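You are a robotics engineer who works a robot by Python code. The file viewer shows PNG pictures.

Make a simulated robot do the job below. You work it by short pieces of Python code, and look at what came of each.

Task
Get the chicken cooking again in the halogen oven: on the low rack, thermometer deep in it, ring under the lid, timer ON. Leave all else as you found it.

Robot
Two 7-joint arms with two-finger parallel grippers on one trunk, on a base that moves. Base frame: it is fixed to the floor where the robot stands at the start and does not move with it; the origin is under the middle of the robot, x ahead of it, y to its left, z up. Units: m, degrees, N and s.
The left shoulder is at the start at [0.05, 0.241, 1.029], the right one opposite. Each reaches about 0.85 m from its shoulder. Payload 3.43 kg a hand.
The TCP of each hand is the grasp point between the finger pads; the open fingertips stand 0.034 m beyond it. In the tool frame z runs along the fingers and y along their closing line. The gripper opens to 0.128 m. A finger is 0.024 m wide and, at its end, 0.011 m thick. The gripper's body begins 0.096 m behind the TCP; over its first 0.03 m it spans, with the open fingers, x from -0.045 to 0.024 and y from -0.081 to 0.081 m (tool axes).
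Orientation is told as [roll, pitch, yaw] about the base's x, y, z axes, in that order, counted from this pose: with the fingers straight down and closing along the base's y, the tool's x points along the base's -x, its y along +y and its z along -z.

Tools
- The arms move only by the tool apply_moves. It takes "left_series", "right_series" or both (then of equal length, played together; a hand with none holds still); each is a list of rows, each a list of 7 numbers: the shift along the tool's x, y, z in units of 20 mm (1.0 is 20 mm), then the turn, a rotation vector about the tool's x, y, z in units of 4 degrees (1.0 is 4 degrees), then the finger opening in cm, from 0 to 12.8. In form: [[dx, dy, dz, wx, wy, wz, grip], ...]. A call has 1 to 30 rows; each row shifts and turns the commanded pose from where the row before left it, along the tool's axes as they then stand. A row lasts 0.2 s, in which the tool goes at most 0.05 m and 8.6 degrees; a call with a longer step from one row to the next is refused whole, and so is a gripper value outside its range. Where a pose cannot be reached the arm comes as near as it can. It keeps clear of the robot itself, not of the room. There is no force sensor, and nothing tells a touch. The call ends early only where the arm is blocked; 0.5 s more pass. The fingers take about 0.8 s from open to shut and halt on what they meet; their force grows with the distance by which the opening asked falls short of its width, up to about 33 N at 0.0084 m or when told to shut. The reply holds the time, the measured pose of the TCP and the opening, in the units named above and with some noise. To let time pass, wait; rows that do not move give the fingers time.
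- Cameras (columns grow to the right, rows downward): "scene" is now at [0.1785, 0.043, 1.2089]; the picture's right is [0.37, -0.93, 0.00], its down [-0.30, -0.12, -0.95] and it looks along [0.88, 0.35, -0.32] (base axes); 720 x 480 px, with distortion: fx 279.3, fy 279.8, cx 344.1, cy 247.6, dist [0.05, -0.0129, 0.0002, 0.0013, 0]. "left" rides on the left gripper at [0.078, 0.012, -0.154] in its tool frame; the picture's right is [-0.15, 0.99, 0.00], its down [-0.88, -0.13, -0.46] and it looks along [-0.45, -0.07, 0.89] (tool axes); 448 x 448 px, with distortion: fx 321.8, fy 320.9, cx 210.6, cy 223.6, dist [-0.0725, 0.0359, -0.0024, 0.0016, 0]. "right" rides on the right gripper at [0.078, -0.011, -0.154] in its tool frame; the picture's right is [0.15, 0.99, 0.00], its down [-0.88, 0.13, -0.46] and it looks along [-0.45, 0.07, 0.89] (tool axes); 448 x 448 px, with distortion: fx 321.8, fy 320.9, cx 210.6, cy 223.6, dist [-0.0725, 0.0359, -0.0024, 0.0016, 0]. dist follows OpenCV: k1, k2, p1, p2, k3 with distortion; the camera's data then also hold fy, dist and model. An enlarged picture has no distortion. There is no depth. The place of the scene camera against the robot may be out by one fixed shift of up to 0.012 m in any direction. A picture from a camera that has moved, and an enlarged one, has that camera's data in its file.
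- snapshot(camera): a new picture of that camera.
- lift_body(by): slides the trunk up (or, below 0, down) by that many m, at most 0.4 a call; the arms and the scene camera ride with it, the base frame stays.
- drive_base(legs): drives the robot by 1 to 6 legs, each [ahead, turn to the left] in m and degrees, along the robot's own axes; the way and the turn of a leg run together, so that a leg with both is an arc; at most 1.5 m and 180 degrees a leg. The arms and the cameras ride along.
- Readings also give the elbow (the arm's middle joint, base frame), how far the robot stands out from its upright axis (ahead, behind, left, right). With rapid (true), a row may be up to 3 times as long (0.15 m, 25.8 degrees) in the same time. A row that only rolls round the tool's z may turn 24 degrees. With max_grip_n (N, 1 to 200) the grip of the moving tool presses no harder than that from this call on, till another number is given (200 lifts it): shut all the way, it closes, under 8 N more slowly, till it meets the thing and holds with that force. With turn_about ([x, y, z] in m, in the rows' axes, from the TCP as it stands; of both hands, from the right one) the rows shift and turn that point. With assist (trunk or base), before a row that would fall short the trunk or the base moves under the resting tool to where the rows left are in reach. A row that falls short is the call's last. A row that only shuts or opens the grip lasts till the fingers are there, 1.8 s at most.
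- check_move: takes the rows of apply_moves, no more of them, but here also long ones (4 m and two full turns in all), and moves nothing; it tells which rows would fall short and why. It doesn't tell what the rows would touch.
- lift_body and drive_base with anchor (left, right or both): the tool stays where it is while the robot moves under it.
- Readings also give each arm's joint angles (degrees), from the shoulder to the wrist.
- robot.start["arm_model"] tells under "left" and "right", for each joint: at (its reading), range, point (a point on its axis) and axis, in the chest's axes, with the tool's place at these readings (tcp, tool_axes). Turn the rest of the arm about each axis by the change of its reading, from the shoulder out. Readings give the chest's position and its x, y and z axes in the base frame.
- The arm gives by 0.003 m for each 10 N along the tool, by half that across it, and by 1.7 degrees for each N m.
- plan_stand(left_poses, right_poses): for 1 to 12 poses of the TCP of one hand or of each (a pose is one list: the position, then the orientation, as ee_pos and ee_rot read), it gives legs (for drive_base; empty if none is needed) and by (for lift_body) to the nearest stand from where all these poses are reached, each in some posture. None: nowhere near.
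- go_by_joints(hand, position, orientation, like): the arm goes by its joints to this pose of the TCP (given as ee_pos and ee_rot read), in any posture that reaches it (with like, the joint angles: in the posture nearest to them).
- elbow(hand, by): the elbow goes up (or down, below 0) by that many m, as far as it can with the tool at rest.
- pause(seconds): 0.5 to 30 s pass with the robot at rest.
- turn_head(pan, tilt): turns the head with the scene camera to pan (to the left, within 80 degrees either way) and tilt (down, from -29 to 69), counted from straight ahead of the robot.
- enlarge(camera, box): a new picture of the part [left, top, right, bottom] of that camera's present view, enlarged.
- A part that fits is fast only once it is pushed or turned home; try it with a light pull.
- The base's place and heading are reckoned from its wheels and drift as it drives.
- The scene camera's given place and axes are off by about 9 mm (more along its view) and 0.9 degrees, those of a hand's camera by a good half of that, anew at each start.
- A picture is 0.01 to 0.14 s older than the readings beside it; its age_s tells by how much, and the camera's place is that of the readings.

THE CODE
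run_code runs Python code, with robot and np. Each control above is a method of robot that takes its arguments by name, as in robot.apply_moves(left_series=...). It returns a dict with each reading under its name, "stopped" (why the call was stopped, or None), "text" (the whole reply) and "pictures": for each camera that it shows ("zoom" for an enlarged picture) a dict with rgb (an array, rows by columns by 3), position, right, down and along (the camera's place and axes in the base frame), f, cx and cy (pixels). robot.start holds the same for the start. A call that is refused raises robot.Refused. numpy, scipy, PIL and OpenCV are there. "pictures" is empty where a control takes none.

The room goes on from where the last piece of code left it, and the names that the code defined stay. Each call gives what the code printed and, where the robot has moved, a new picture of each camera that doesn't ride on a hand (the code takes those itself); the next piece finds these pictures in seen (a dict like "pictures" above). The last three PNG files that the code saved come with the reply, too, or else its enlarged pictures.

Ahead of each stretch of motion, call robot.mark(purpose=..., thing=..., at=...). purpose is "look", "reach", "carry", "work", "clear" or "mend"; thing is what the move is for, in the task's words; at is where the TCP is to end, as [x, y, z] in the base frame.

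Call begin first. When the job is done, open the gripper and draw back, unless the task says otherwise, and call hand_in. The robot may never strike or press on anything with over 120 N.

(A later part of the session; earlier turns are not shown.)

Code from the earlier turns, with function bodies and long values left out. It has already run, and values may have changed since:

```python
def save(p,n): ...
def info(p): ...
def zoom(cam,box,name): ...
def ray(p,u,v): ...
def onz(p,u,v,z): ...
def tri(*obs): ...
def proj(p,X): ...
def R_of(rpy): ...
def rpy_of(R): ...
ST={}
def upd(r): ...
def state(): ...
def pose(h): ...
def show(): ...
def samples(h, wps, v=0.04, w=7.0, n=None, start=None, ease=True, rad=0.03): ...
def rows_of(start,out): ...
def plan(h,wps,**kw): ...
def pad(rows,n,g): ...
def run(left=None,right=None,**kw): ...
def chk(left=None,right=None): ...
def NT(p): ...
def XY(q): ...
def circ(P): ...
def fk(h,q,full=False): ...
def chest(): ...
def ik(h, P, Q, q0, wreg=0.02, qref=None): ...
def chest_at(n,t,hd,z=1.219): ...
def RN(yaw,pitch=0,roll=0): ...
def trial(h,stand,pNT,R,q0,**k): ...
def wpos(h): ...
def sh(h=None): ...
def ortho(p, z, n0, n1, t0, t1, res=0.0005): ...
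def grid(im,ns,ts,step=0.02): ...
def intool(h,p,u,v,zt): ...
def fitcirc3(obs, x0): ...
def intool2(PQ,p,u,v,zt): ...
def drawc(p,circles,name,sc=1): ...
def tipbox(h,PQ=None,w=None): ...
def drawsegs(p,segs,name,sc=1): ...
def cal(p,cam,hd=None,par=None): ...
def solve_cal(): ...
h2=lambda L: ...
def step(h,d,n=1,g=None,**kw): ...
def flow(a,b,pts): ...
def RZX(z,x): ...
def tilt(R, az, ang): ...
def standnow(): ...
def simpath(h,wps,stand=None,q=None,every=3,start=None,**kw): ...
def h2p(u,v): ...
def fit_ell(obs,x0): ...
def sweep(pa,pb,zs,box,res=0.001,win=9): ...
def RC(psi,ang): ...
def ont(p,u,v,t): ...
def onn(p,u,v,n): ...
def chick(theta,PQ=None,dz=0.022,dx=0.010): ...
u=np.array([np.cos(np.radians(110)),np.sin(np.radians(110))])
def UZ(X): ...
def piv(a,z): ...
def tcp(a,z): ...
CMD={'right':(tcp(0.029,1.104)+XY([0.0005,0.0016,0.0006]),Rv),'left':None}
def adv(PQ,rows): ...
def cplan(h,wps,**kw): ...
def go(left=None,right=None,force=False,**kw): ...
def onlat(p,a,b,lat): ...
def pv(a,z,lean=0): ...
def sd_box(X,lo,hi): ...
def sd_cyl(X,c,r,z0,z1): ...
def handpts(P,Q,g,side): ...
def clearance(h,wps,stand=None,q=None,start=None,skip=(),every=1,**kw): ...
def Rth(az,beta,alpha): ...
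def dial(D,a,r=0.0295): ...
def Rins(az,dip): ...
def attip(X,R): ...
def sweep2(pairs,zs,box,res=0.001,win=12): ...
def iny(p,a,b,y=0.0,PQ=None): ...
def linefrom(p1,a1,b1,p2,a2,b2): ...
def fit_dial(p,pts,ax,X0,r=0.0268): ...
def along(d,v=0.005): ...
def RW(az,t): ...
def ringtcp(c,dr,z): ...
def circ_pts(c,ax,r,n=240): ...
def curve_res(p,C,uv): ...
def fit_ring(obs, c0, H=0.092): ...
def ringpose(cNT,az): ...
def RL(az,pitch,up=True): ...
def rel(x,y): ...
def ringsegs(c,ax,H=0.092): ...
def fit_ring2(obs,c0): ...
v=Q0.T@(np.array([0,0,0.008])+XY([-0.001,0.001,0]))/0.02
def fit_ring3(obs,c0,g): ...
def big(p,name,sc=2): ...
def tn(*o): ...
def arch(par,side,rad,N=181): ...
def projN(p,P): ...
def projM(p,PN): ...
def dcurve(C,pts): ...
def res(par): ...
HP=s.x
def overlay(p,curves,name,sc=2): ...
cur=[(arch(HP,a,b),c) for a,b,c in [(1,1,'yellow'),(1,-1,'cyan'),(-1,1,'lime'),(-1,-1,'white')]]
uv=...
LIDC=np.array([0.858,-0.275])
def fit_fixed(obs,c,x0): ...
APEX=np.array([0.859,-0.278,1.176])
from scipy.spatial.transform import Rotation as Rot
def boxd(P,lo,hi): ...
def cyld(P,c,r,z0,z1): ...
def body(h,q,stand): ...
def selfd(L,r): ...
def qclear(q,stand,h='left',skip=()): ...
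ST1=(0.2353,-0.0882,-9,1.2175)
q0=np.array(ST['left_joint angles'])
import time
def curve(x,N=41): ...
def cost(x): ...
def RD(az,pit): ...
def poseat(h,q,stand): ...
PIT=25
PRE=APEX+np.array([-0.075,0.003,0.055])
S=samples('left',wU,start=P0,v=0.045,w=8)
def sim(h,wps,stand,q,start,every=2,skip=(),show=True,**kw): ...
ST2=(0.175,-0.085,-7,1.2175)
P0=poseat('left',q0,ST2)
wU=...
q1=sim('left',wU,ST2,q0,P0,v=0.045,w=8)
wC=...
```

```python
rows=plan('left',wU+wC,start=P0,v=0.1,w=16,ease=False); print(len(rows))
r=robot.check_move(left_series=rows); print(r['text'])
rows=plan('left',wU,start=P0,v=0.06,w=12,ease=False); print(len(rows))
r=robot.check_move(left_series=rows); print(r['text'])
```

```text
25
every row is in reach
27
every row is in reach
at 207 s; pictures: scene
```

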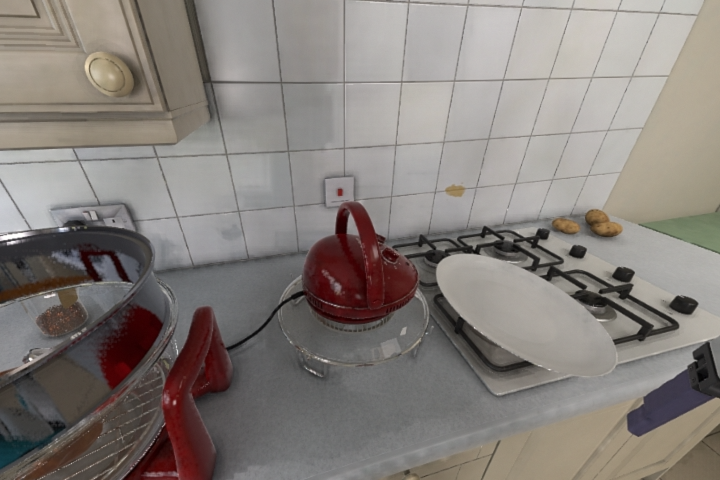

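```python
robot.mark(purpose='reach',thing='lid handle',at=[float(x) for x in XY(APEX)])
r=robot.drive_base(legs=[[-0.06,-6.5]]); upd(r); CMD['left']=None; CMD['right']=None
print(r['stopped'],standnow(),NT(pose('left')[0]),NT(pose('right')[0]),ST['head pan, tilt'])
r=robot.snapshot(camera='scene'); S91=r['pictures']['scene']
uv=proj(cal(S91,'scene'),XY([0.858,-0.275,1.05]))[0]; print(uv)
u,v=uv
Z89=zoom('scene',[int(u-130),int(v-90),int(u+140),int(v+90)],'z89.png'); Z89c=cal(Z89,'scene')
def circN(c,z,r,N=121):
    ph=np.linspace(0,2*np.pi,N); return np.c_[c[0]+r*np.cos(ph),c[1]+r*np.sin(ph),np.full_like(ph,z)]
cur=[(arch(HP,a,b),c) for a,b,c in [(1,1,'yellow'),(1,-1,'cyan'),(-1,1,'lime'),(-1,-1,'white')]]+[(circN(LIDC,0.961,0.159),'red')]
overlay(Z89c,cur,'o89.png')
```

```text
Traceback (most recent call last):
  File "code145", line 3, in <module>
    print(r['stopped'],standnow(),NT(pose('left')[0]),NT(pose('right')[0]),ST['head pan, tilt'])
                                     ~~~~^^^^^^^^
  File "code7", line 12, in pose
    def pose(h): return np.array(ST[h+'_ee_pos'],float),R_of(ST[h+'_ee_rot'])
                                                        ~~~~^^^^^^^^^^^^^^^^^
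  File "code7", line 4, in R_of
    def R_of(rpy): return Rot.from_euler('xyz',rpy,degrees=True).as_matrix()@RD
                          ~~~~~~~~~~~~~~~~~~~~~~~~~~~~~~~~~~~~~~~~~~~~~~~~~~^~~
ValueError: matmul: Input operand 1 does not have enough dimensions (has 0, gufunc core with signature (n?,k),(k,m?)->(n?,m?) requires 1)
at 208 s; pictures: scene
```

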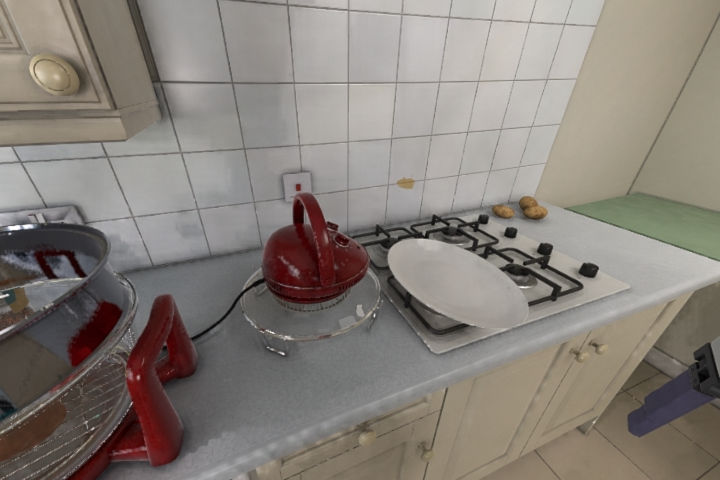

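```python
RD=np.diag([-1.,1.,-1.])
def RU(az,pit): return RL(az,pit,up=False)
import types,dis
mine=set('E s res W t lo hi S best curve cost body sim arch o st q0 HP ENV HPT M17 big overlay dcurve names good tgt cur am P0 PRE APEX c17 s17 boxd cyld selfd qclear ST1 ST2 qpre qmid x0 XU q d p R k q1 q2 wU wC PIT rows r tn projN projM LIDC fit_fixed stand pit P az obs nm im i uv H f x u v poseat'.split())
def gl(co):
    o={i.argval for i in dis.get_instructions(co) if i.opname=='LOAD_GLOBAL'}
    for c in co.co_consts:
        if isinstance(c,types.CodeType): o|=gl(c)
    return o
for k_,f_ in list(globals().items()):
    if isinstance(f_,types.FunctionType) and f_.__code__.co_filename.startswith('code'):
        n_=int(f_.__code__.co_filename[4:])
        if n_<130:
            x_=gl(f_.__code__)&mine
            if x_: print(k_,f_.__code__.co_filename,x_)
print(standnow(),NT(pose('left')[0]),NT(pose('right')[0]),ST['head pan, tilt'])
r=robot.snapshot(camera='scene'); S91=r['pictures']['scene']
Z89=zoom('scene',[200,170,440,370],'z89.png'); Z89c=cal(Z89,'scene')
def circN(c,z,r,N=121):
    ph=np.linspace(0,2*np.pi,N); return np.c_[c[0]+r*np.cos(ph),c[1]+r*np.sin(ph),np.full_like(ph,z)]
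cur=[(arch(HP,a,b),c) for a,b,c in [(1,1,'yellow'),(1,-1,'cyan'),(-1,1,'lime'),(-1,-1,'white')]]+[(circN(LIDC,0.961,0.159),'red')]
overlay(Z89c,cur,'o89.png')
```

```text
UZ code60 {'u'}
piv code61 {'u'}
tcp code63 {'u'}
pv code67 {'u'}
along code100 {'E'}
(np.float64(0.17723012389312828), np.float64(-0.08555543924746337), -7.1, 1.2169) [0.342  0.237  0.5308] [ 0.3562 -0.5795  1.0206] [-14.9, 30.1]
at 208 s; pictures: z89.png, o89.png
```

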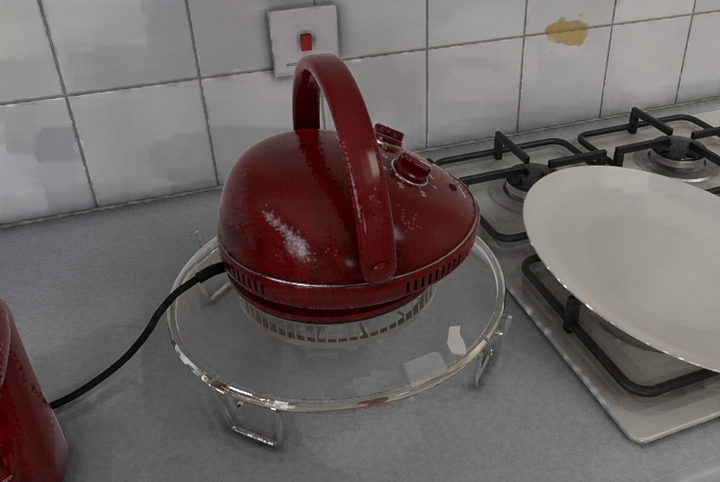

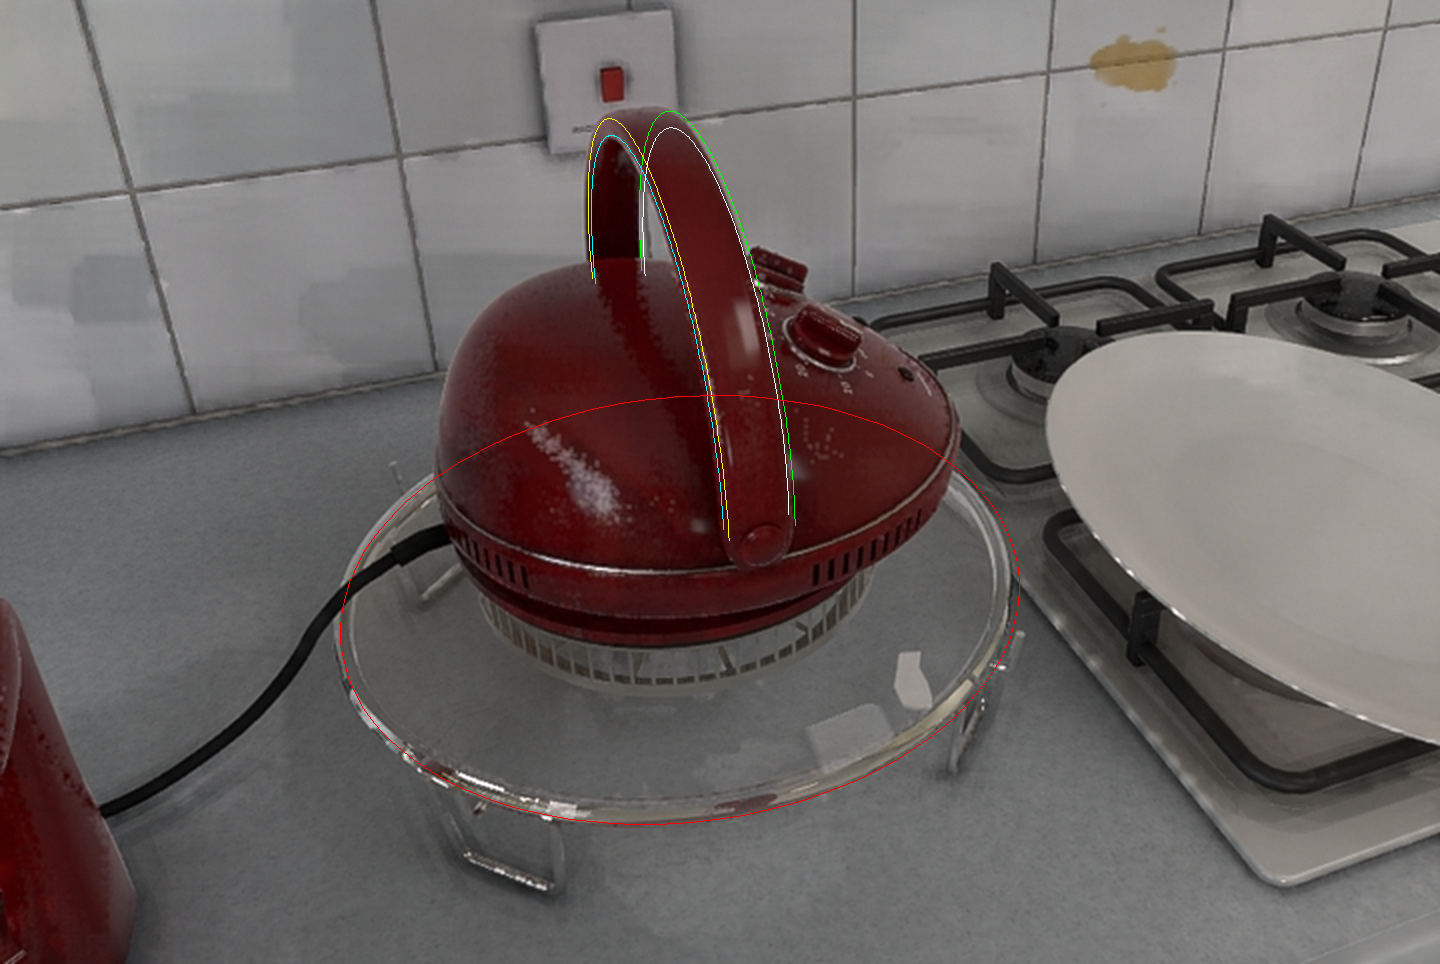

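```python
stn=standnow()
wU=[(XY([0.41,0.30,0.70]),RU(0,62),11),(XY([0.44,0.40,0.88]),RU(15,44),10),(XY([0.53,0.47,1.08]),RU(15,16),9),(XY([0.65,0.42,1.30]),RU(-3,2),8),(XY([0.70,0.12,1.35]),RU(-28,12),8)]
wV=[(XY([0.73,-0.15,1.32]),RU(-18,PIT),8),(XY(PRE),RU(-2,PIT),8)]
wC=[(XY(APEX),RU(-2,PIT),8),(XY(APEX+[0,0,0.04]),RU(-2,PIT),0),(XY([0.79,-0.2,1.33]),RU(-30,PIT),0),(XY([0.735,-0.12,1.425]),RU(-58,PIT),0),(XY([0.739,0.177,1.425]),RU(-60,PIT),0),(XY([0.739,0.177,1.385]),RU(-60,PIT),0)]
_=sim('left',wU,stn,ST['left_joint angles'],pose('left'),v=0.047,w=8)
rows=plan('left',wU+wV+wC,v=0.1,w=16,ease=False); ck=robot.check_move(left_series=rows)['text']; print(len(rows),ck)
rows=cplan('left',wU,v=0.047,w=8); print(len(rows))
if 'every row' in ck and len(rows)<=30:
    robot.mark(purpose='reach',thing='lid handle',at=[float(x) for x in XY(APEX)])
    go(rows,None)
    print(ST['left_joint angles'],NT(ST['left_elbow']),ST['chest position'])
```

```text
0 [-45  14   2  93   4 -33   0] e0.000 [0.35 0.24 0.55] el [0.07 0.25 0.99] door 0.168 self 0.121
2 [-54  20   9 109  16 -34   4] e0.000 [0.38 0.28 0.63] el [0.05 0.29 1.03] door 0.137 self 0.16
4 [-63  25  19 120  28 -34   8] e0.000 [0.41 0.31 0.71] el [0.04 0.31 1.07] door 0.107 self 0.217
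6 [-63  11  38 129  44 -40  -8] e0.000 [0.43 0.35 0.8 ] el [0.01 0.25 1.07] door 0.085 self 0.172
8 [-63   8  52 135  53 -42  -8] e0.000 [0.44 0.4  0.88] el [0.   0.24 1.07] cab 0.094 self 0.163
10 [-62  12  62 136  62 -39  -7] e0.000 [0.47 0.43 0.96] el [0.01 0.26 1.07] cab 0.063 self 0.179
12 [-59  18  70 135  68 -36  -6] e0.000 [0.51 0.46 1.04] el [0.03 0.29 1.06] hL 0.091 self 0.201
14 [-56  27  77 133  72 -37  -2] e0.000 [0.55 0.46 1.12] el [0.06 0.33 1.06] hL 0.063 self 0.238
16 [-54  40  84 130  78 -40   2] e0.000 [0.6  0.44 1.2 ] el [0.11 0.38 1.08] oven 0.071 self 0.288
18 [-51  54  88 123  83 -41   3] e0.000 [0.64 0.42 1.28] el [0.16 0.43 1.11] oven 0.099 self 0.335
20 [-51  64  89 125  82 -44  11] e0.000 [0.66 0.35 1.31] el [0.2  0.44 1.14] oven 0.119 self 0.325
22 [-51  75  90 129  80 -47  23] e0.000 [0.68 0.26 1.33] el [0.25 0.46 1.18] oven 0.097 self 0.274
24 [-51  89  90 128  78 -48  33] e0.000 [0.69 0.17 1.34] el [0.31 0.45 1.23] oven 0.092 self 0.23
26 [-51  98  90 126  78 -49  37] e0.000 [0.7  0.12 1.35] el [0.34 0.44 1.26] oven 0.101 self 0.21
25 left hand would fall short: row 18 (row 18: the arm would meet the robot's body; short by 0.012 m and 0.0 degrees; another posture of the arm reaches the last pose; with assist the robot looks for a place from which the rows are in reach)
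27
at 208 s; pictures: scene
```

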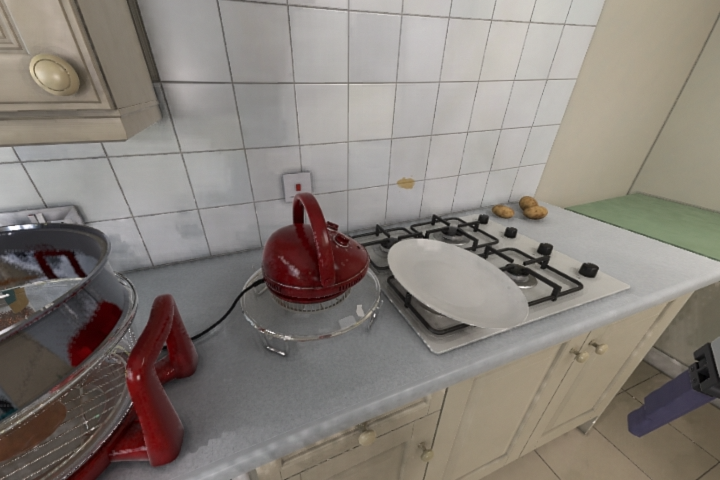

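```python
def test(wps,**kw):
    S_=samples('left',wps,**kw)[1]; rows=plan('left',wps,**kw); t_=robot.check_move(left_series=rows)['text']
    import re
    m=re.search(r'row (\d+)',t_)
    return len(rows),t_[:170],(NT(S_[int(m.group(1))-1][0]).round(3) if m else None)
for pit in (15,20,25,32):
    wV=[(XY([0.73,-0.15,1.32]),RU(-18,pit),8),(XY(PRE),RU(-2,pit),8)]
    wC=[(XY(APEX),RU(-2,pit),8),(XY(APEX+[0,0,0.04]),RU(-2,pit),0),(XY([0.79,-0.2,1.33]),RU(-30,pit),0),(XY([0.735,-0.12,1.425]),RU(-58,pit),0),(XY([0.739,0.177,1.425]),RU(-60,pit),0),(XY([0.739,0.177,1.385]),RU(-60,pit),0)]
    for v_ in (0.1,0.085):
        print(pit,v_,test(wU+wV+wC,v=v_,w=16,ease=False))
    print('  to apex',test(wU+wV+wC[:1],v=0.065,w=16,ease=False))
```

```text
15 0.1 (25, 'every row is in reach', None)
15 0.085 (29, 'every row is in reach', None)
  to apex (27, 'every row is in reach', None)
20 0.1 (25, 'every row is in reach', None)
20 0.085 (29, 'every row is in reach', None)
  to apex (27, 'every row is in reach', None)
25 0.1 (25, "left hand would fall short: row 18 (row 18: the arm would meet the robot's body; short by 0.012 m and 0.0 degrees; another posture of the arm reaches the last pose; with ", array([ 0.859, -0.278,  1.216]))
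25 0.085 (29, 'every row is in reach', None)
  to apex (27, 'every row is in reach', None)
32 0.1 (25, "left hand would fall short: row 18 (row 18: the arm would meet the robot's body; short by 0.035 m and 0.0 degrees; another posture of the arm reaches the last pose; with ", array([ 0.859, -0.278,  1.216]))
32 0.085 (29, "left hand would fall short: row 21 (row 21: the arm would meet the robot's body; short by 0.035 m and 0.0 degrees; another posture of the arm reaches the last pose; with ", array([ 0.859, -0.278,  1.193]))
  to apex (27, "left hand would fall short: row 27 (row 27: the arm would meet the robot's body; short by 0.033 m and 0.0 degrees; no clear posture reaches the last pose from here; it do", array([ 0.859, -0.278,  1.176]))
at 208 s; pictures: scene
```

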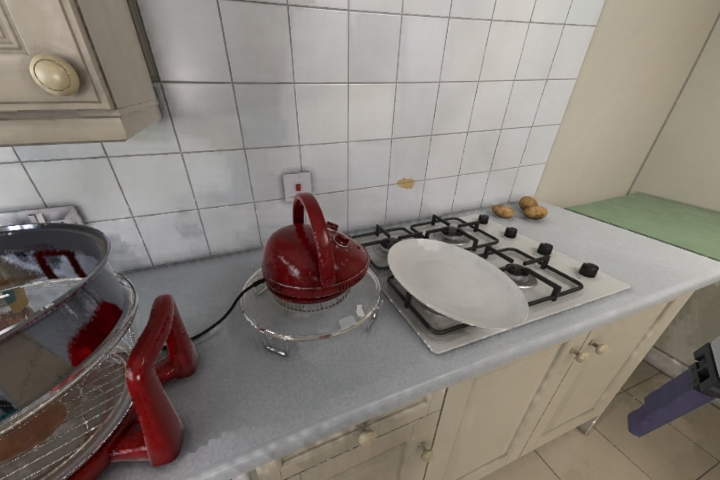

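```python
PIT=17
rows=cplan('left',wU,v=0.047,w=8); print(len(rows))
robot.mark(purpose='reach',thing='lid handle',at=[float(x) for x in XY(APEX)])
go(rows,None)
print(ST['left_joint angles'],NT(ST['left_elbow']),ST['chest position'])
r=robot.snapshot(camera='left'); L1=r['pictures']['left']; save(L1,'l1.png')
```

```text
27
left NT [0.6986 0.1181 1.3512] rot [1.2, -77.9, -11.9] grip 0.0798 q [-27.4, 99.4, 64.7, 126.3, 78.7, -45.5, 38.7] elbow [0.3322 0.4457 1.273 ]
t 213.9 base NT [ 0.1769 -0.0856] -7.1 chest z 1.2164 out [0.544, 0.28, 0.609, 0.573] stopped None
   lag [-0.0014 -0.0019  0.0012] [-0.3  0.1  0.2]
[-27.4, 99.4, 64.7, 126.3, 78.7, -45.5, 38.7] [0.3322 0.4457 1.273 ] [0.193, -0.0278, 1.2164]
at 214 s; pictures: scene, l1.png
```

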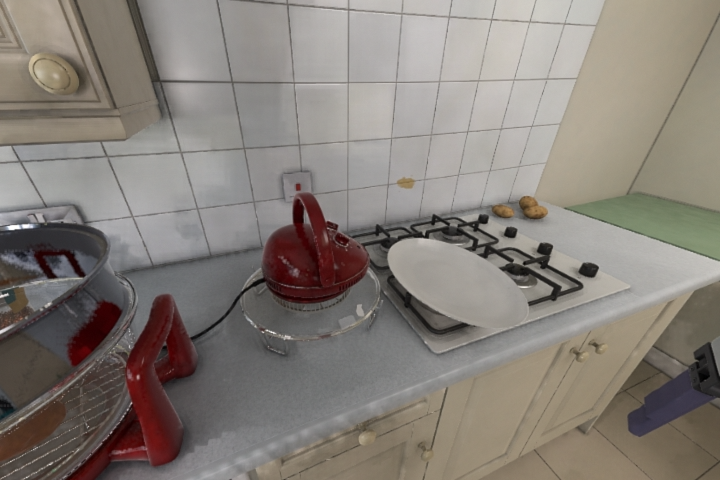

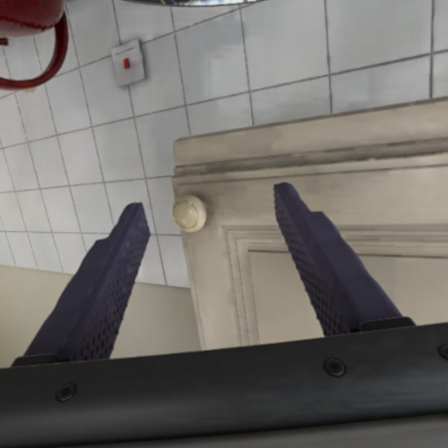

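```python
L1z=zoom('left',[0,0,224,224],'l1z.png')
APEX=np.array([0.859,-0.277,1.176])
PRE=APEX+np.array([-0.065,0.002,0.035])
wV=[(XY([0.73,-0.15,1.31]),RU(-16,PIT),8),(XY(PRE),RU(-1.5,PIT),7)]
wC=[(XY(APEX),RU(-1.5,PIT),7),(XY(APEX+[0,0,0.04]),RU(-1.5,PIT),0),(XY([0.79,-0.2,1.33]),RU(-30,PIT),0),(XY([0.735,-0.12,1.425]),RU(-58,PIT),0),(XY([0.739,0.177,1.425]),RU(-60,PIT),0),(XY([0.739,0.177,1.385]),RU(-60,PIT),0)]
t1=test(wV+wC,v=0.045,w=8,ease=False); print(t1)
if 'every row' in t1[1]:
    rows=cplan('left',wV,v=0.04,w=7); print(len(rows))
    go(rows,None)
    print(ST['left_joint angles'],NT(ST['left_elbow']),ST['chest position'])
    r=robot.snapshot(camera='left'); L2=r['pictures']['left']; save(L2,'l2.png')
```

```text
(27, 'left hand would fall short: row 5, 6, 7, 8, 9, 10, 11, 12, 23, 24, 25, 26 (row 5: joint 2 at its end (1 is at the shoulder); short by 0.004 m and 0.0 degrees; another pos', array([ 0.724, -0.103,  1.317]))
at 214 s; pictures: scene, l1z.png
```

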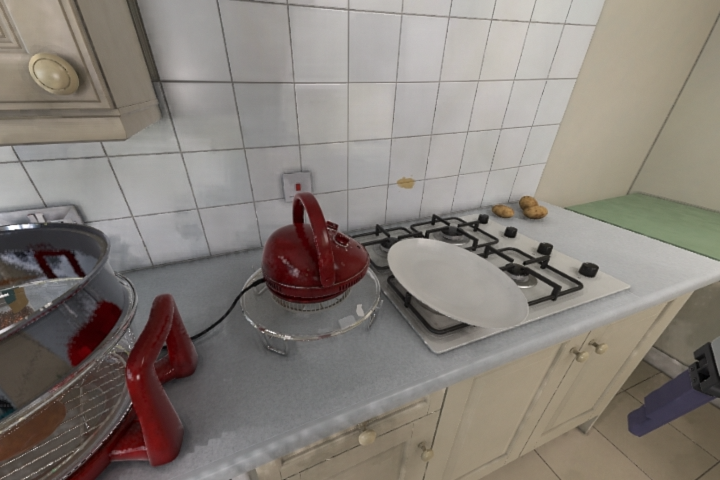

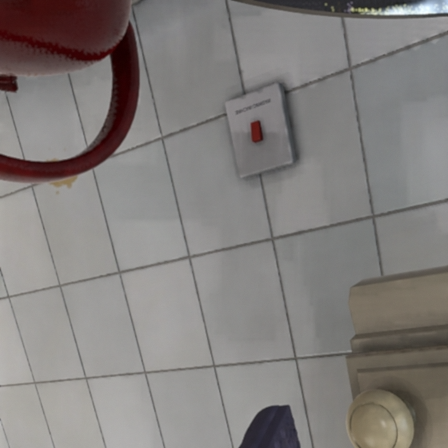

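```python
stn=standnow(); qn=np.array(ST['left_joint angles'])
def jsim(qa,qb,N=11,show=True):
    m=1
    for s_ in np.linspace(0,1,N):
        q=qa+(qb-qa)*s_; d,p,R=qclear(q,stn); k=min((k for k in d if k!='self'),key=d.get); W=body('left',q,stn)[0]; m=min(m,d[k])
        if show: print('   ',q.round().astype(int),p.round(2),'z',NT(R[:,2]).round(2),'el',W[-5].round(2),k,round(d[k],3),'self',round(d['self'],3))
    return m
for P,az,like in [([0.70,0.0,1.38],-28,[125,60,-85,125,70,-60,55]),([0.72,-0.12,1.35],-20,[120,35,-85,115,55,-70,70]),([0.76,-0.24,1.28],-6,[112,5,-92,95,40,-85,85])]:
    qb=trial('left',stn,np.array(P),RU(az,PIT),np.array(like,float)); print(jsim(qn,qb))
```

```text
left [0.7  0.   1.38] q [128.  56. -84. 120.  72. -62.  55.] err 0.000 0.0 elbow [0.433 0.375 1.333] wrist [0.501 0.106 1.449]
    [-27  99  65 126  79 -46  39] [0.7  0.12 1.35] z [ 0.86 -0.46 -0.21] el [0.33 0.44 1.27] oven 0.102 self 0.207
    [-12  95  50 126  78 -47  40] [0.7  0.16 1.35] z [ 0.9  -0.39 -0.2 ] el [0.32 0.45 1.26] oven 0.102 self 0.226
    [  4  91  35 125  77 -49  42] [0.71 0.19 1.35] z [ 0.92 -0.35 -0.18] el [0.31 0.45 1.23] oven 0.097 self 0.243
    [ 19  87  20 124  77 -51  44] [0.71 0.2  1.34] z [ 0.92 -0.36 -0.17] el [0.32 0.45 1.21] oven 0.091 self 0.253
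    [ 35  82   5 124  76 -52  45] [0.72 0.19 1.34] z [ 0.91 -0.39 -0.17] el [0.33 0.45 1.19] oven 0.085 self 0.256
    [ 50  78  -9 123  75 -54  47] [0.72 0.16 1.34] z [ 0.88 -0.44 -0.17] el [0.36 0.44 1.19] oven 0.085 self 0.249
    [ 66  74 -24 122  75 -56  49] [0.72 0.12 1.35] z [ 0.85 -0.5  -0.18] el [0.39 0.43 1.19] cup 0.085 self 0.234
    [ 81  69 -39 122  74 -57  50] [0.72 0.08 1.35] z [ 0.82 -0.54 -0.2 ] el [0.41 0.42 1.21] knob 0.087 self 0.212
    [ 97  65 -54 121  73 -59  52] [0.71 0.04 1.36] z [ 0.8  -0.55 -0.23] el [0.43 0.4  1.25] knob 0.067 self 0.184
    [112  61 -69 121  73 -61  54] [0.7  0.01 1.37] z [ 0.81 -0.52 -0.27] el [0.44 0.39 1.29] knob 0.064 self 0.156
    [128  56 -84 120  72 -62  55] [0.7  0.   1.38] z [ 0.84 -0.45 -0.29] el [0.43 0.37 1.33] knob 0.068 self 0.129
0.06449770117880846
left [ 0.72 -0.12  1.35] q [122.  30. -85. 112.  54. -76.  77.] err 0.000 0.0 elbow [0.507 0.253 1.366] wrist [ 0.508 -0.043  1.419]
    [-27  99  65 126  79 -46  39] [0.7  0.12 1.35] z [ 0.86 -0.46 -0.21] el [0.33 0.44 1.27] oven 0.102 self 0.207
    [-12  92  50 125  76 -49  43] [0.71 0.18 1.34] z [ 0.92 -0.35 -0.2 ] el [0.31 0.45 1.24] oven 0.094 self 0.239
    [  2  85  35 123  74 -52  46] [0.72 0.22 1.33] z [ 0.93 -0.29 -0.2 ] el [0.31 0.45 1.2 ] oven 0.079 self 0.265
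    [ 17  78  20 122  71 -55  50] [0.73 0.23 1.31] z [ 0.93 -0.3  -0.21] el [0.33 0.45 1.17] oven 0.061 self 0.28
    [ 32  71   5 121  69 -58  54] [0.75 0.2  1.29] z [ 0.91 -0.35 -0.22] el [0.36 0.43 1.15] oven 0.05 self 0.281
    [ 47  64 -10 119  66 -61  58] [0.76 0.15 1.29] z [ 0.87 -0.43 -0.24] el [0.4  0.41 1.14] oven 0.051 self 0.266
    [ 62  58 -25 118  64 -64  62] [0.77 0.08 1.29] z [ 0.82 -0.5  -0.26] el [0.45 0.38 1.15] cup 0.053 self 0.236
    [ 77  51 -40 116  61 -67  66] [0.76 0.01 1.31] z [ 0.79 -0.54 -0.3 ] el [0.49 0.35 1.19] oven 0.054 self 0.195
    [ 92  44 -55 115  59 -70  69] [ 0.74 -0.05  1.32] z [ 0.78 -0.53 -0.33] el [0.51 0.32 1.24] oven 0.046 self 0.146
    [107  37 -70 113  56 -73  73] [ 0.73 -0.1   1.33] z [ 0.82 -0.46 -0.35] el [0.52 0.29 1.3 ] oven 0.077 self 0.098
    [122  30 -85 112  54 -76  77] [ 0.72 -0.12  1.35] z [ 0.9  -0.33 -0.29] el [0.51 0.25 1.37] knob 0.113 self 0.059
0.0463848803016607
left [ 0.76 -0.24  1.28] q [113.  -2. -91.  85.  40. -88.  88.] err 0.000 0.0 elbow [0.536 0.084 1.336] wrist [ 0.536 -0.216  1.349]
    [-27  99  65 126  79 -46  39] [0.7  0.12 1.35] z [ 0.86 -0.46 -0.21] el [0.33 0.44 1.27] oven 0.102 self 0.207
    [-13  89  49 122  75 -50  44] [0.73 0.22 1.33] z [ 0.93 -0.29 -0.21] el [0.31 0.45 1.22] oven 0.084 self 0.264
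    [  1  79  34 118  71 -54  49] [0.75 0.28 1.28] z [ 0.94 -0.21 -0.26] el [0.31 0.45 1.17] oven 0.051 self 0.31
    [ 15  69  18 114  67 -58  54] [0.77 0.29 1.23] z [ 0.92 -0.23 -0.32] el [0.34 0.43 1.12] oven 0.003 self 0.338
    [ 29  59   3 110  63 -62  59] [0.81 0.23 1.18] z [ 0.87 -0.31 -0.38] el [0.38 0.4  1.09] oven -0.048 self 0.338
    [ 43  49 -13 106  59 -67  64] [0.83 0.14 1.16] z [ 0.79 -0.42 -0.44] el [0.44 0.36 1.08] oven -0.066 self 0.31
    [ 57  39 -28 101  55 -71  69] [0.84 0.03 1.17] z [ 0.71 -0.49 -0.5 ] el [0.49 0.31 1.1 ] oven -0.044 self 0.286
    [ 71  29 -44  97  52 -75  73] [ 0.82 -0.07  1.18] z [ 0.67 -0.49 -0.56] el [0.54 0.25 1.14] oven -0.027 self 0.231
    [ 85  19 -59  93  48 -79  78] [ 0.8  -0.16  1.21] z [ 0.7  -0.41 -0.58] el [0.56 0.19 1.2 ] oven -0.041 self 0.173
    [ 99   9 -75  89  44 -84  83] [ 0.77 -0.21  1.23] z [ 0.81 -0.26 -0.52] el [0.56 0.14 1.27] oven 0.029 self 0.126
    [113  -2 -91  85  40 -88  88] [ 0.76 -0.24  1.28] z [ 0.95 -0.1  -0.29] el [0.54 0.08 1.34] lidh 0.083 self 0.086
-0.06615564643102245
at 214 s; pictures: none, as the robot has not moved
```

```python
Pj=np.array([0.685,0.01,1.385]); Rj=RU(-28,PIT)
qb=trial('left',stn,Pj,Rj,np.array([130,62,-88,122,72,-60,55.])); print(jsim(qn,qb))
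robot.mark(purpose='reach',thing='lid handle',at=[float(x) for x in XY(APEX)])
try:
    r=robot.go_by_joints(hand='left',position=[float(x) for x in XY(Pj)],orientation=[float(x) for x in rpy_of(Rj)],like=[float(x) for x in qb]); upd(r); CMD['left']=None
    print(r['stopped']); sh('left')
    print(test(wV+wC,v=0.045,w=8,ease=False))
except robot.Refused as e: print('refused',e)
```

```text
left [0.685 0.01  1.385] q [133.  59. -86. 122.  75. -62.  55.] err 0.000 0.0 elbow [0.417 0.384 1.337] wrist [0.486 0.116 1.454]
    [-27  99  65 126  79 -46  39] [0.7  0.12 1.35] z [ 0.86 -0.46 -0.21] el [0.33 0.44 1.27] oven 0.102 self 0.207
    [-11  95  50 126  78 -47  40] [0.7  0.16 1.35] z [ 0.9  -0.39 -0.2 ] el [0.32 0.45 1.26] oven 0.103 self 0.224
    [  5  91  35 125  78 -49  42] [0.7  0.18 1.35] z [ 0.91 -0.36 -0.18] el [0.31 0.45 1.24] oven 0.1 self 0.239
    [ 21  87  19 125  78 -50  44] [0.71 0.19 1.35] z [ 0.91 -0.37 -0.17] el [0.32 0.45 1.22] oven 0.095 self 0.248
    [ 37  83   4 124  77 -52  45] [0.71 0.18 1.35] z [ 0.9  -0.4  -0.16] el [0.33 0.45 1.2 ] oven 0.091 self 0.25
    [ 53  79 -11 124  77 -54  47] [0.71 0.16 1.35] z [ 0.88 -0.45 -0.16] el [0.35 0.44 1.19] oven 0.091 self 0.243
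    [ 69  75 -26 124  77 -55  49] [0.71 0.12 1.35] z [ 0.84 -0.51 -0.17] el [0.38 0.43 1.2 ] cup 0.096 self 0.228
    [ 85  71 -41 123  76 -57  50] [0.71 0.08 1.36] z [ 0.81 -0.55 -0.19] el [0.41 0.42 1.22] knob 0.093 self 0.206
    [101  67 -56 123  76 -59  52] [0.7  0.04 1.37] z [ 0.8  -0.56 -0.23] el [0.42 0.41 1.25] knob 0.079 self 0.179
    [117  63 -71 122  76 -60  53] [0.69 0.02 1.38] z [ 0.81 -0.53 -0.27] el [0.43 0.4  1.29] knob 0.079 self 0.152
    [133  59 -86 122  75 -62  55] [0.69 0.01 1.38] z [ 0.84 -0.45 -0.29] el [0.42 0.38 1.34] knob 0.083 self 0.127
0.07891191793945024
refused it found no way there; nothing moved
at 214 s; pictures: scene
```

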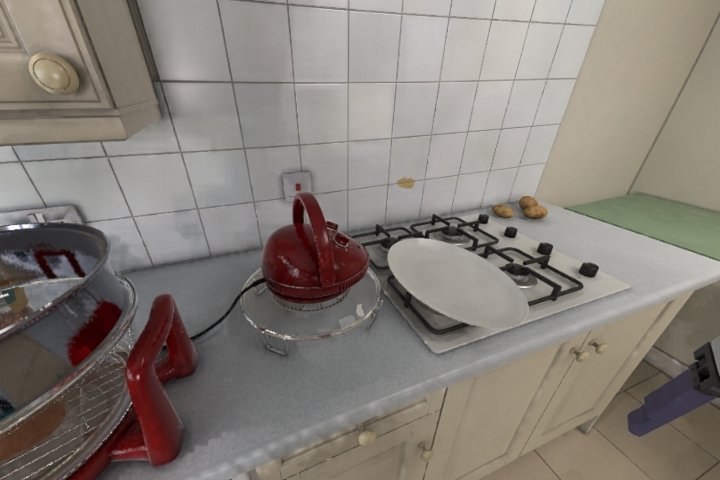

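```python
print(np.abs(R_of(rpy_of(Rj))-Rj).max(), rpy_of(Rj))
cands=[([0.66,0.05,1.40],-28,12,[138,68,-92,124,78,-55,48]),([0.66,0.02,1.37],-28,12,[110,55,-70,126,78,-52,55]),([0.68,0.08,1.37],-28,12,[80,60,-42,126,78,-45,45]),([0.64,0.10,1.40],-28,10,[100,70,-55,128,78,-45,42])]
for P,az,pit,like in cands:
    Pj=np.array(P); Rj=RU(az,pit); qb=trial('left',stn,Pj,Rj,np.array(like,float)); m_=jsim(qn,qb,show=False); print(m_)
    if m_<0.06: continue
    try:
        r=robot.go_by_joints(hand='left',position=[float(x) for x in XY(Pj)],orientation=[float(x) for x in rpy_of(Rj)],like=[float(x) for x in qb]); upd(r); CMD['left']=None
        print(r['stopped']); sh('left')
        print(test(wV+wC,v=0.045,w=8,ease=False)); break
    except robot.Refused as e: print('refused',e)
```

```text
1.1102230246251565e-16 [  0. -73. -11.]
left [0.66 0.05 1.4 ] q [140.  69. -91. 127.  77. -58.  53.] err 0.000 0.0 elbow [0.375 0.416 1.318] wrist [0.456 0.158 1.449]
0.10229123824333583
refused it found no way there; nothing moved
left [0.66 0.02 1.37] q [117.  64. -69. 132.  67. -67.  59.] err 0.000 0.0 elbow [0.423 0.399 1.292] wrist [0.456 0.128 1.419]
0.08946600431288078
refused it found no way there; nothing moved
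left [0.68 0.08 1.37] q [ 91.  69. -41. 128.  71. -68.  42.] err 0.000 0.0 elbow [0.413 0.415 1.233] wrist [0.476 0.188 1.419]
0.0969074265880279
None
left NT [0.6795 0.0808 1.3703] rot [0.9, -78.0, -11.9] grip 0.0798 q [8.3, 118.5, 26.3, 128.4, 80.5, -30.8, 54.5] elbow [0.288  0.4141 1.3727]
t 218.5 base NT [ 0.1769 -0.0856] -7.1 chest z 1.2166 out [0.53, 0.28, 0.583, 0.574] stopped None
(27, 'left hand would fall short: row 5, 6, 7, 8, 9, 10, 11, 12, 23, 24, 25, 26 (row 5: joint 2 at its end (1 is at the shoulder); short by 0.03 m and 2.0 degrees; another post', array([ 0.725, -0.127,  1.316]))
at 218 s; pictures: scene
```

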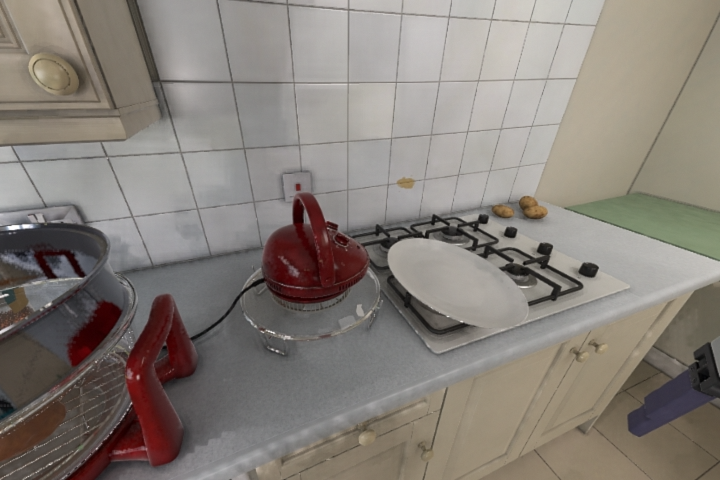

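```python
stn=standnow(); qn=np.array(ST['left_joint angles']); c_,C_=chest_at(*stn)
def postures(P,R,seeds):
    out=[]
    for sd in seeds:
        q,e,a,pts=ik('left',C_.T@(XY(P)-c_),C_.T@R,np.array(sd,float))
        if e<0.002 and a<1: out.append(q)
    return out
def jinfo(qa,qb,N=15):
    m=1;Ps=[];kk=''
    for s_ in np.linspace(0,1,N):
        d,p,R=qclear(qa+(qb-qa)*s_,stn); k=min((k for k in d if k!='self'),key=d.get); Ps.append(p)
        if d[k]<m: m=d[k];kk=k
    Ps=np.array(Ps); a,b=Ps[0],Ps[-1]; s_=np.clip((Ps-a)@(b-a)/((b-a)@(b-a)),0,1)
    return 'clear %s %.3f sink %.3f dev %.3f'%(kk,m,min(a[2],b[2])-Ps[:,2].min(),np.linalg.norm(a+np.outer(s_,b-a)-Ps,axis=1).max())
seeds=[[80,10,-50,100,60,-85,50],[110,15,-80,100,50,-80,70],[140,15,-110,100,50,-70,90],[160,10,-135,100,50,-60,100]]
for P,az,pit in [([0.72,-0.15,1.38],-16,17),([0.72,-0.15,1.45],-16,10),([0.75,-0.22,1.33],-8,17),([0.74,-0.22,1.40],-8,10),([0.72,-0.18,1.50],-16,5)]:
    print(P,az,pit)
    for qb in postures(np.array(P),RU(az,pit),seeds):
        print('   ',qb.round().astype(int),'el',body('left',qb,stn)[0][-5].round(2),jinfo(qn,qb))
```

```text
[0.72, -0.15, 1.38] -16 17
    [ 101   12  -56  103   35 -100   59] el [0.56 0.16 1.28] clear oven -0.016 sink 0.067 dev 0.181
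    [118  19 -76 103  50 -87  73] el [0.53 0.2  1.36] clear knob 0.019 sink 0.049 dev 0.160
    [ 141   20 -102  103   65  -68   85] el [0.46 0.21 1.45] clear knob 0.040 sink 0.026 dev 0.135
    [ 157   14 -120  103   75  -52   92] el [0.39 0.19 1.49] clear knob 0.046 sink 0.025 dev 0.116
[0.72, -0.15, 1.45] -16 10
    [107  11 -54  97  33 -96  56] el [0.55 0.15 1.32] clear knob -0.019 sink 0.026 dev 0.190
    [122  18 -74  97  48 -85  70] el [0.52 0.19 1.38] clear knob 0.003 sink 0.016 dev 0.170
    [ 144   19 -100   97   64  -67   82] el [0.44 0.21 1.46] clear knob 0.008 sink 0.002 dev 0.146
    [ 160   14 -119   97   74  -52   89] el [0.38 0.19 1.5 ] clear knob 0.032 sink 0.000 dev 0.126
[0.75, -0.22, 1.33] -8 17
    [100  -1 -66  88  24 -98  68] el [0.55 0.08 1.28] clear oven -0.044 sink 0.088 dev 0.229
    [115   3 -83  88  42 -90  81] el [0.54 0.11 1.35] clear oven -0.002 sink 0.070 dev 0.199
    [ 134    1 -105   88   60  -74   94] el [0.48 0.11 1.43] clear cup 0.023 sink 0.042 dev 0.164
    [ 147   -4 -120   88   73  -61  100] el [0.43 0.09 1.47] clear knob 0.028 sink 0.051 dev 0.141
[0.74, -0.22, 1.4] -8 10
    [106  -2 -65  85  23 -97  66] el [0.54 0.08 1.31] clear oven -0.032 sink 0.086 dev 0.223
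    [120   2 -82  85  40 -89  79] el [0.52 0.11 1.38] clear cup -0.012 sink 0.070 dev 0.198
    [ 139    1 -103   85   59  -75   92] el [0.46 0.11 1.45] clear cup 0.009 sink 0.050 dev 0.166
    [ 152   -4 -119   85   72  -62   98] el [0.4  0.09 1.48] clear knob 0.021 sink 0.038 dev 0.144
[0.72, -0.18, 1.5] -16 5
    [112   5 -56  88  30 -92  56] el [0.54 0.12 1.34] clear cup -0.023 sink 0.005 dev 0.208
    [126  12 -74  88  46 -82  68] el [0.51 0.16 1.4 ] clear cup -0.007 sink 0.000 dev 0.188
    [146  13 -99  88  62 -66  80] el [0.44 0.18 1.47] clear knob -0.012 sink 0.000 dev 0.162
    [ 159    9 -117   88   74  -53   86] el [0.38 0.16 1.5 ] clear knob 0.008 sink 0.000 dev 0.143
at 218 s; pictures: none, as the robot has not moved
```

```python
qold=np.array([-27.4, 99.4, 64.7, 126.3, 78.7, -45.5, 38.7])
seeds=[[20,50,20,125,50,-90,20],[60,60,-20,125,60,-75,35],[100,65,-55,125,70,-65,45],[140,60,-95,125,75,-55,55],[165,45,-130,125,80,-35,65]]
for P,az,pit in [([0.685,0.01,1.385],-28,17),([0.66,0.05,1.40],-28,12),([0.68,0.08,1.37],-28,12)]:
    print(P,az,pit)
    for qb in postures(np.array(P),RU(az,pit),seeds):
        print('   ',qb.round().astype(int),'el',body('left',qb,stn)[0][-5].round(2),jinfo(qold,qb))
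print('taken',jinfo(qold,qn))
def jac(q):
    p0,R0=fk('left',q)[:2]; J=np.zeros((6,7))
    for i in range(7):
        d=q.copy(); d[i]+=0.01; p1,R1=fk('left',d)[:2]
        J[:3,i]=(p1-p0)/0.01; J[3:,i]=Rot.from_matrix(R1@R0.T).as_rotvec()/0.01*0.3
    return J
def selfmotion(q,n=40,step=6):
    q=q.copy(); P_,R_=fk('left',q)[:2]; prev=None; out=[]
    for i in range(n):
        v=np.linalg.svd(jac(q))[2][-1]
        if prev is None:
            if fk('left',q+v,True)[2][3][2]>fk('left',q,True)[2][3][2]: v=-v
        elif v@prev<0: v=-v
        prev=v; q=q+v*step
        for _ in range(3):
            p1,R1=fk('left',q)[:2]; e=np.r_[P_-p1,Rot.from_matrix(R_@R1.T).as_rotvec()*0.3]; q=q+np.linalg.pinv(jac(q))@e
        out.append(q.copy())
    return out
for q in selfmotion(qn)[::3]: print(q.round().astype(int),body('left',q,stn)[0][-5].round(2))
```

```text
[0.685, 0.01, 1.385] -28 17
    [  79   22  -14  122   46 -111   29] el [0.56 0.22 1.18] clear oven -0.047 sink 0.065 dev 0.175
    [ 88  40 -31 122  59 -94  42] el [0.52 0.31 1.23] clear oven 0.031 sink 0.036 dev 0.130
    [108  54 -57 122  69 -76  50] el [0.47 0.36 1.29] clear knob 0.078 sink 0.015 dev 0.094
    [140  59 -95 122  77 -58  56] el [0.4  0.39 1.35] clear knob 0.078 sink 0.004 dev 0.070
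    [ 167   53 -127  122   83  -42   60] el [0.34 0.38 1.41] clear knob 0.080 sink 0.001 dev 0.056
[0.66, 0.05, 1.4] -28 12
    [  78   29   -8  127   53 -109   30] el [0.54 0.26 1.18] clear oven -0.022 sink 0.036 dev 0.154
    [ 86  49 -24 127  64 -91  41] el [0.49 0.35 1.22] clear oven 0.069 sink 0.012 dev 0.111
    [107  64 -52 127  72 -72  49] el [0.43 0.4  1.27] clear oven 0.102 sink 0.000 dev 0.079
    [143  69 -93 127  78 -57  53] el [0.37 0.42 1.32] clear oven 0.102 sink 0.000 dev 0.061
    [ 167   66 -121  127   81  -47   55] el [0.33 0.42 1.35] clear oven 0.098 sink 0.000 dev 0.052
[0.68, 0.08, 1.37] -28 12
    [  68   36   -4  128   56 -101   26] el [0.52 0.3  1.14] clear oven 0.015 sink 0.038 dev 0.147
    [ 74  56 -19 128  66 -82  36] el [0.46 0.38 1.19] clear oven 0.090 sink 0.016 dev 0.102
    [100  72 -53 128  73 -63  44] el [0.4  0.42 1.25] clear oven 0.098 sink 0.002 dev 0.069
    [139  75 -96 128  76 -52  47] el [0.36 0.43 1.29] clear oven 0.095 sink 0.000 dev 0.058
    [ 167   72 -127  128   78  -44   50] el [0.33 0.43 1.32] clear oven 0.089 sink 0.001 dev 0.051
taken clear knob 0.102 sink 0.000 dev 0.012
[  6 116  30 128  80 -33  54] [0.29 0.42 1.36]
[ -4 111  42 128  79 -40  52] [0.31 0.43 1.34]
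[-15 108  55 128  78 -45  50] [0.33 0.43 1.32]
[-27 106  68 128  77 -49  49] [0.34 0.43 1.31]
[-38 105  81 128  76 -52  48] [0.36 0.43 1.29]
[-50 105  94 128  75 -55  47] [0.37 0.43 1.28]
[-62 106 108 128  74 -58  46] [0.38 0.43 1.27]
[-74 107 121 128  73 -62  45] [0.39 0.42 1.26]
[-85 110 134 128  72 -66  43] [0.41 0.42 1.24]
[-95 114 146 128  70 -72  41] [0.43 0.41 1.22]
[-103  121  157  128   67  -79   38] [0.45 0.39 1.2 ]
[-108  131  167  128   63  -89   33] [0.48 0.35 1.17]
[-111  141  174  128   57  -98   28] [0.51 0.31 1.15]
[-112  152  180  128   51 -107   21] [0.53 0.26 1.13]
at 218 s; pictures: none, as the robot has not moved
```

```python
cands=[([0.65,0.05,1.42],-28,10,[150,62,-103,126,78,-52,55]),([0.62,0.08,1.45],-28,8,[150,68,-100,128,78,-50,55]),([0.62,0.14,1.45],-28,8,[145,75,-95,128,78,-48,50])]
for P,az,pit,like in cands:
    Pj=np.array(P); Rj=RU(az,pit); qb=trial('left',stn,Pj,Rj,np.array(like,float)); print(jinfo(qn,qb)); m_=jsim(qn,qb,show=False)
    if m_<0.08: continue
    try:
        r=robot.go_by_joints(hand='left',position=[float(x) for x in XY(Pj)],orientation=[float(x) for x in rpy_of(Rj)],like=[float(x) for x in qb]); upd(r); CMD['left']=None
        print(r['stopped'],r['text'][:300]); sh('left')
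        print(test(wV+wC,v=0.045,w=8,ease=False)); break
    except robot.Refused as e: print('refused',e)
```

```text
left [0.65 0.05 1.42] q [ 153.   68. -102.  127.   80.  -55.   54.] err 0.000 0.0 elbow [0.355 0.417 1.335] wrist [0.445 0.159 1.461]
clear knob 0.111 sink 0.000 dev 0.119
refused it found no way there; nothing moved
left [0.62 0.08 1.45] q [156.  73. -96. 126.  87. -59.  48.] err 0.000 0.0 elbow [0.339 0.43  1.318] wrist [0.414 0.19  1.483]
clear knob 0.111 sink 0.000 dev 0.125
refused it found no way there; nothing moved
left [0.62 0.14 1.45] q [151.  82. -90. 123.  94. -62.  34.] err 0.000 0.0 elbow [0.324 0.445 1.273] wrist [0.414 0.25  1.483]
clear knob 0.111 sink 0.000 dev 0.101
None time_s: 220.2
left_ee_pos: [0.5524, 0.3152, 1.4517]
left_ee_rot: [0.4, -81.9, -11.4]
left_grip_width: 0.0798
left_joint angles: [40.0, 126.4, 4.3, 123.0, 123.6, -28.8, 18.5]
left_elbow: [0.0604, 0.4461, 1.3732]
right_ee_pos: [0.5101, -0.4501, 1.0205]
right_ee_rot: [4.1, -11.1, -40.0]
right_grip_widt
left NT [0.6204 0.1399 1.4517] rot [0.4, -81.9, -11.4] grip 0.0798 q [40.0, 126.4, 4.3, 123.0, 123.6, -28.8, 18.5] elbow [0.1882 0.4089 1.3732]
t 220.2 base NT [ 0.1769 -0.0856] -7.1 chest z 1.2153 out [0.462, 0.28, 0.564, 0.573] stopped None
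(29, 'left hand would fall short: row 7, 8, 9, 10, 11, 12, 13, 14, 25, 26, 27, 28 (row 7: joint 2 at its end (1 is at the shoulder); short by 0.031 m and 1.0 degrees; another p', array([ 0.72 , -0.123,  1.323]))
at 220 s; pictures: scene
```

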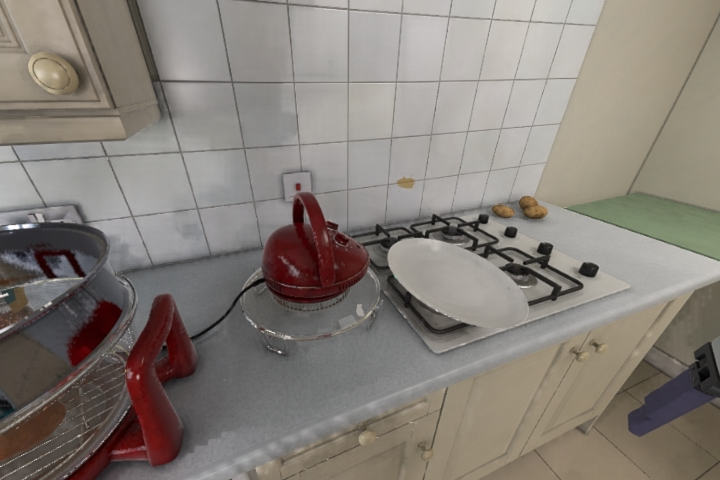

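```python
stn=standnow(); qn=np.array(ST['left_joint angles']); c_,C_=chest_at(*stn)
for q in selfmotion(qn,n=50,step=5)[::3]: print(q.round().astype(int),body('left',q,stn)[0][-5].round(2))
def track(q,wps,start,v=0.03,w=6):
    S_=samples('left',wps,start=start,v=v,w=w,ease=False)[1]; Qs=[]; q=np.array(q,float); emax=0
    for P,Q,g in S_:
        q,e,a,pts=ik('left',C_.T@(P-c_),C_.T@Q,q); Qs.append(q); emax=max(emax,e)
    return np.array(Qs),emax
rng=np.random.default_rng(0); found=[]; t0=time.time()
while time.time()-t0<60:
    via=np.array([rng.uniform(0.62,0.77),rng.uniform(0.1,0.35),rng.uniform(1.3,1.48)]); az=rng.uniform(-65,-15); pit=rng.uniform(-15,15)
    wps=[(XY(via),RU(az,pit),8),(XY([0.72,-0.10,1.36]),RU(-25,14),8),(XY(PRE),RU(-1.5,PIT),7)]
    Qs,em=track(qn,wps,pose('left'),v=0.04,w=8)
    if em<0.003 and Qs[-1,1]<0:
        cl=min(min(v for k,v in qclear(q,stn,skip=('lidh','lid'))[0].items() if k!='self') for q in Qs)
        found.append((cl,via.round(3),round(az),round(pit),Qs[-1].round()))
print(len(found))
for f_ in sorted(found,key=lambda x:-x[0])[:15]: print(f_)
```

```text
[ 40 124   6 123 120 -31  21] [0.19 0.41 1.36]
[ 38 118  11 123 112 -37  26] [0.22 0.43 1.34]
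[ 33 111  19 123 106 -44  30] [0.24 0.44 1.32]
[ 26 106  29 123 102 -49  32] [0.27 0.44 1.31]
[ 17 103  40 123  99 -53  33] [0.28 0.45 1.3 ]
[  8 101  51 123  97 -56  33] [0.3  0.45 1.29]
[ -2 100  62 123  96 -58  34] [0.31 0.45 1.28]
[-12  99  73 123  95 -60  34] [0.31 0.45 1.28]
[-22  99  84 123  94 -61  34] [0.32 0.45 1.28]
[-32  99  95 123  93 -63  34] [0.33 0.44 1.27]
[-42  99 105 123  93 -65  34] [0.33 0.44 1.27]
[-52 100 116 123  92 -66  34] [0.34 0.44 1.26]
[-62 101 127 123  90 -68  34] [0.35 0.44 1.26]
[-72 102 138 123  89 -71  34] [0.36 0.44 1.25]
[-81 105 149 123  87 -75  34] [0.38 0.43 1.25]
[-88 110 159 123  85 -80  34] [0.4  0.42 1.24]
[-93 117 168 123  81 -88  33] [0.44 0.4  1.23]
6
(np.float64(0.0630778892616356), array([0.656, 0.322, 1.341]), -59, -6, array([ 115.,  -14., -108.,   69.,   47.,  -78.,   99.]))
(np.float64(0.04673483786762629), array([0.643, 0.213, 1.443]), -53, -13, array([100., -12., -89.,  69.,  27., -87.,  87.]))
(np.float64(0.020611530935498057), array([0.646, 0.316, 1.397]), -50, -2, array([ 95., -12., -83.,  69.,  20., -89.,  82.]))
(np.float64(0.017838135637393157), array([0.681, 0.15 , 1.316]), -36, -6, array([ 96., -12., -85.,  69.,  22., -89.,  84.]))
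(np.float64(-0.010756066011531458), array([0.708, 0.239, 1.446]), -37, -6, array([ 89., -13., -76.,  69.,  12., -91.,  77.]))
(np.float64(-0.012155205793743552), array([0.706, 0.18 , 1.407]), -48, -3, array([ 89., -13., -76.,  69.,  11., -91.,  77.]))
at 220 s; pictures: none, as the robot has not moved
```

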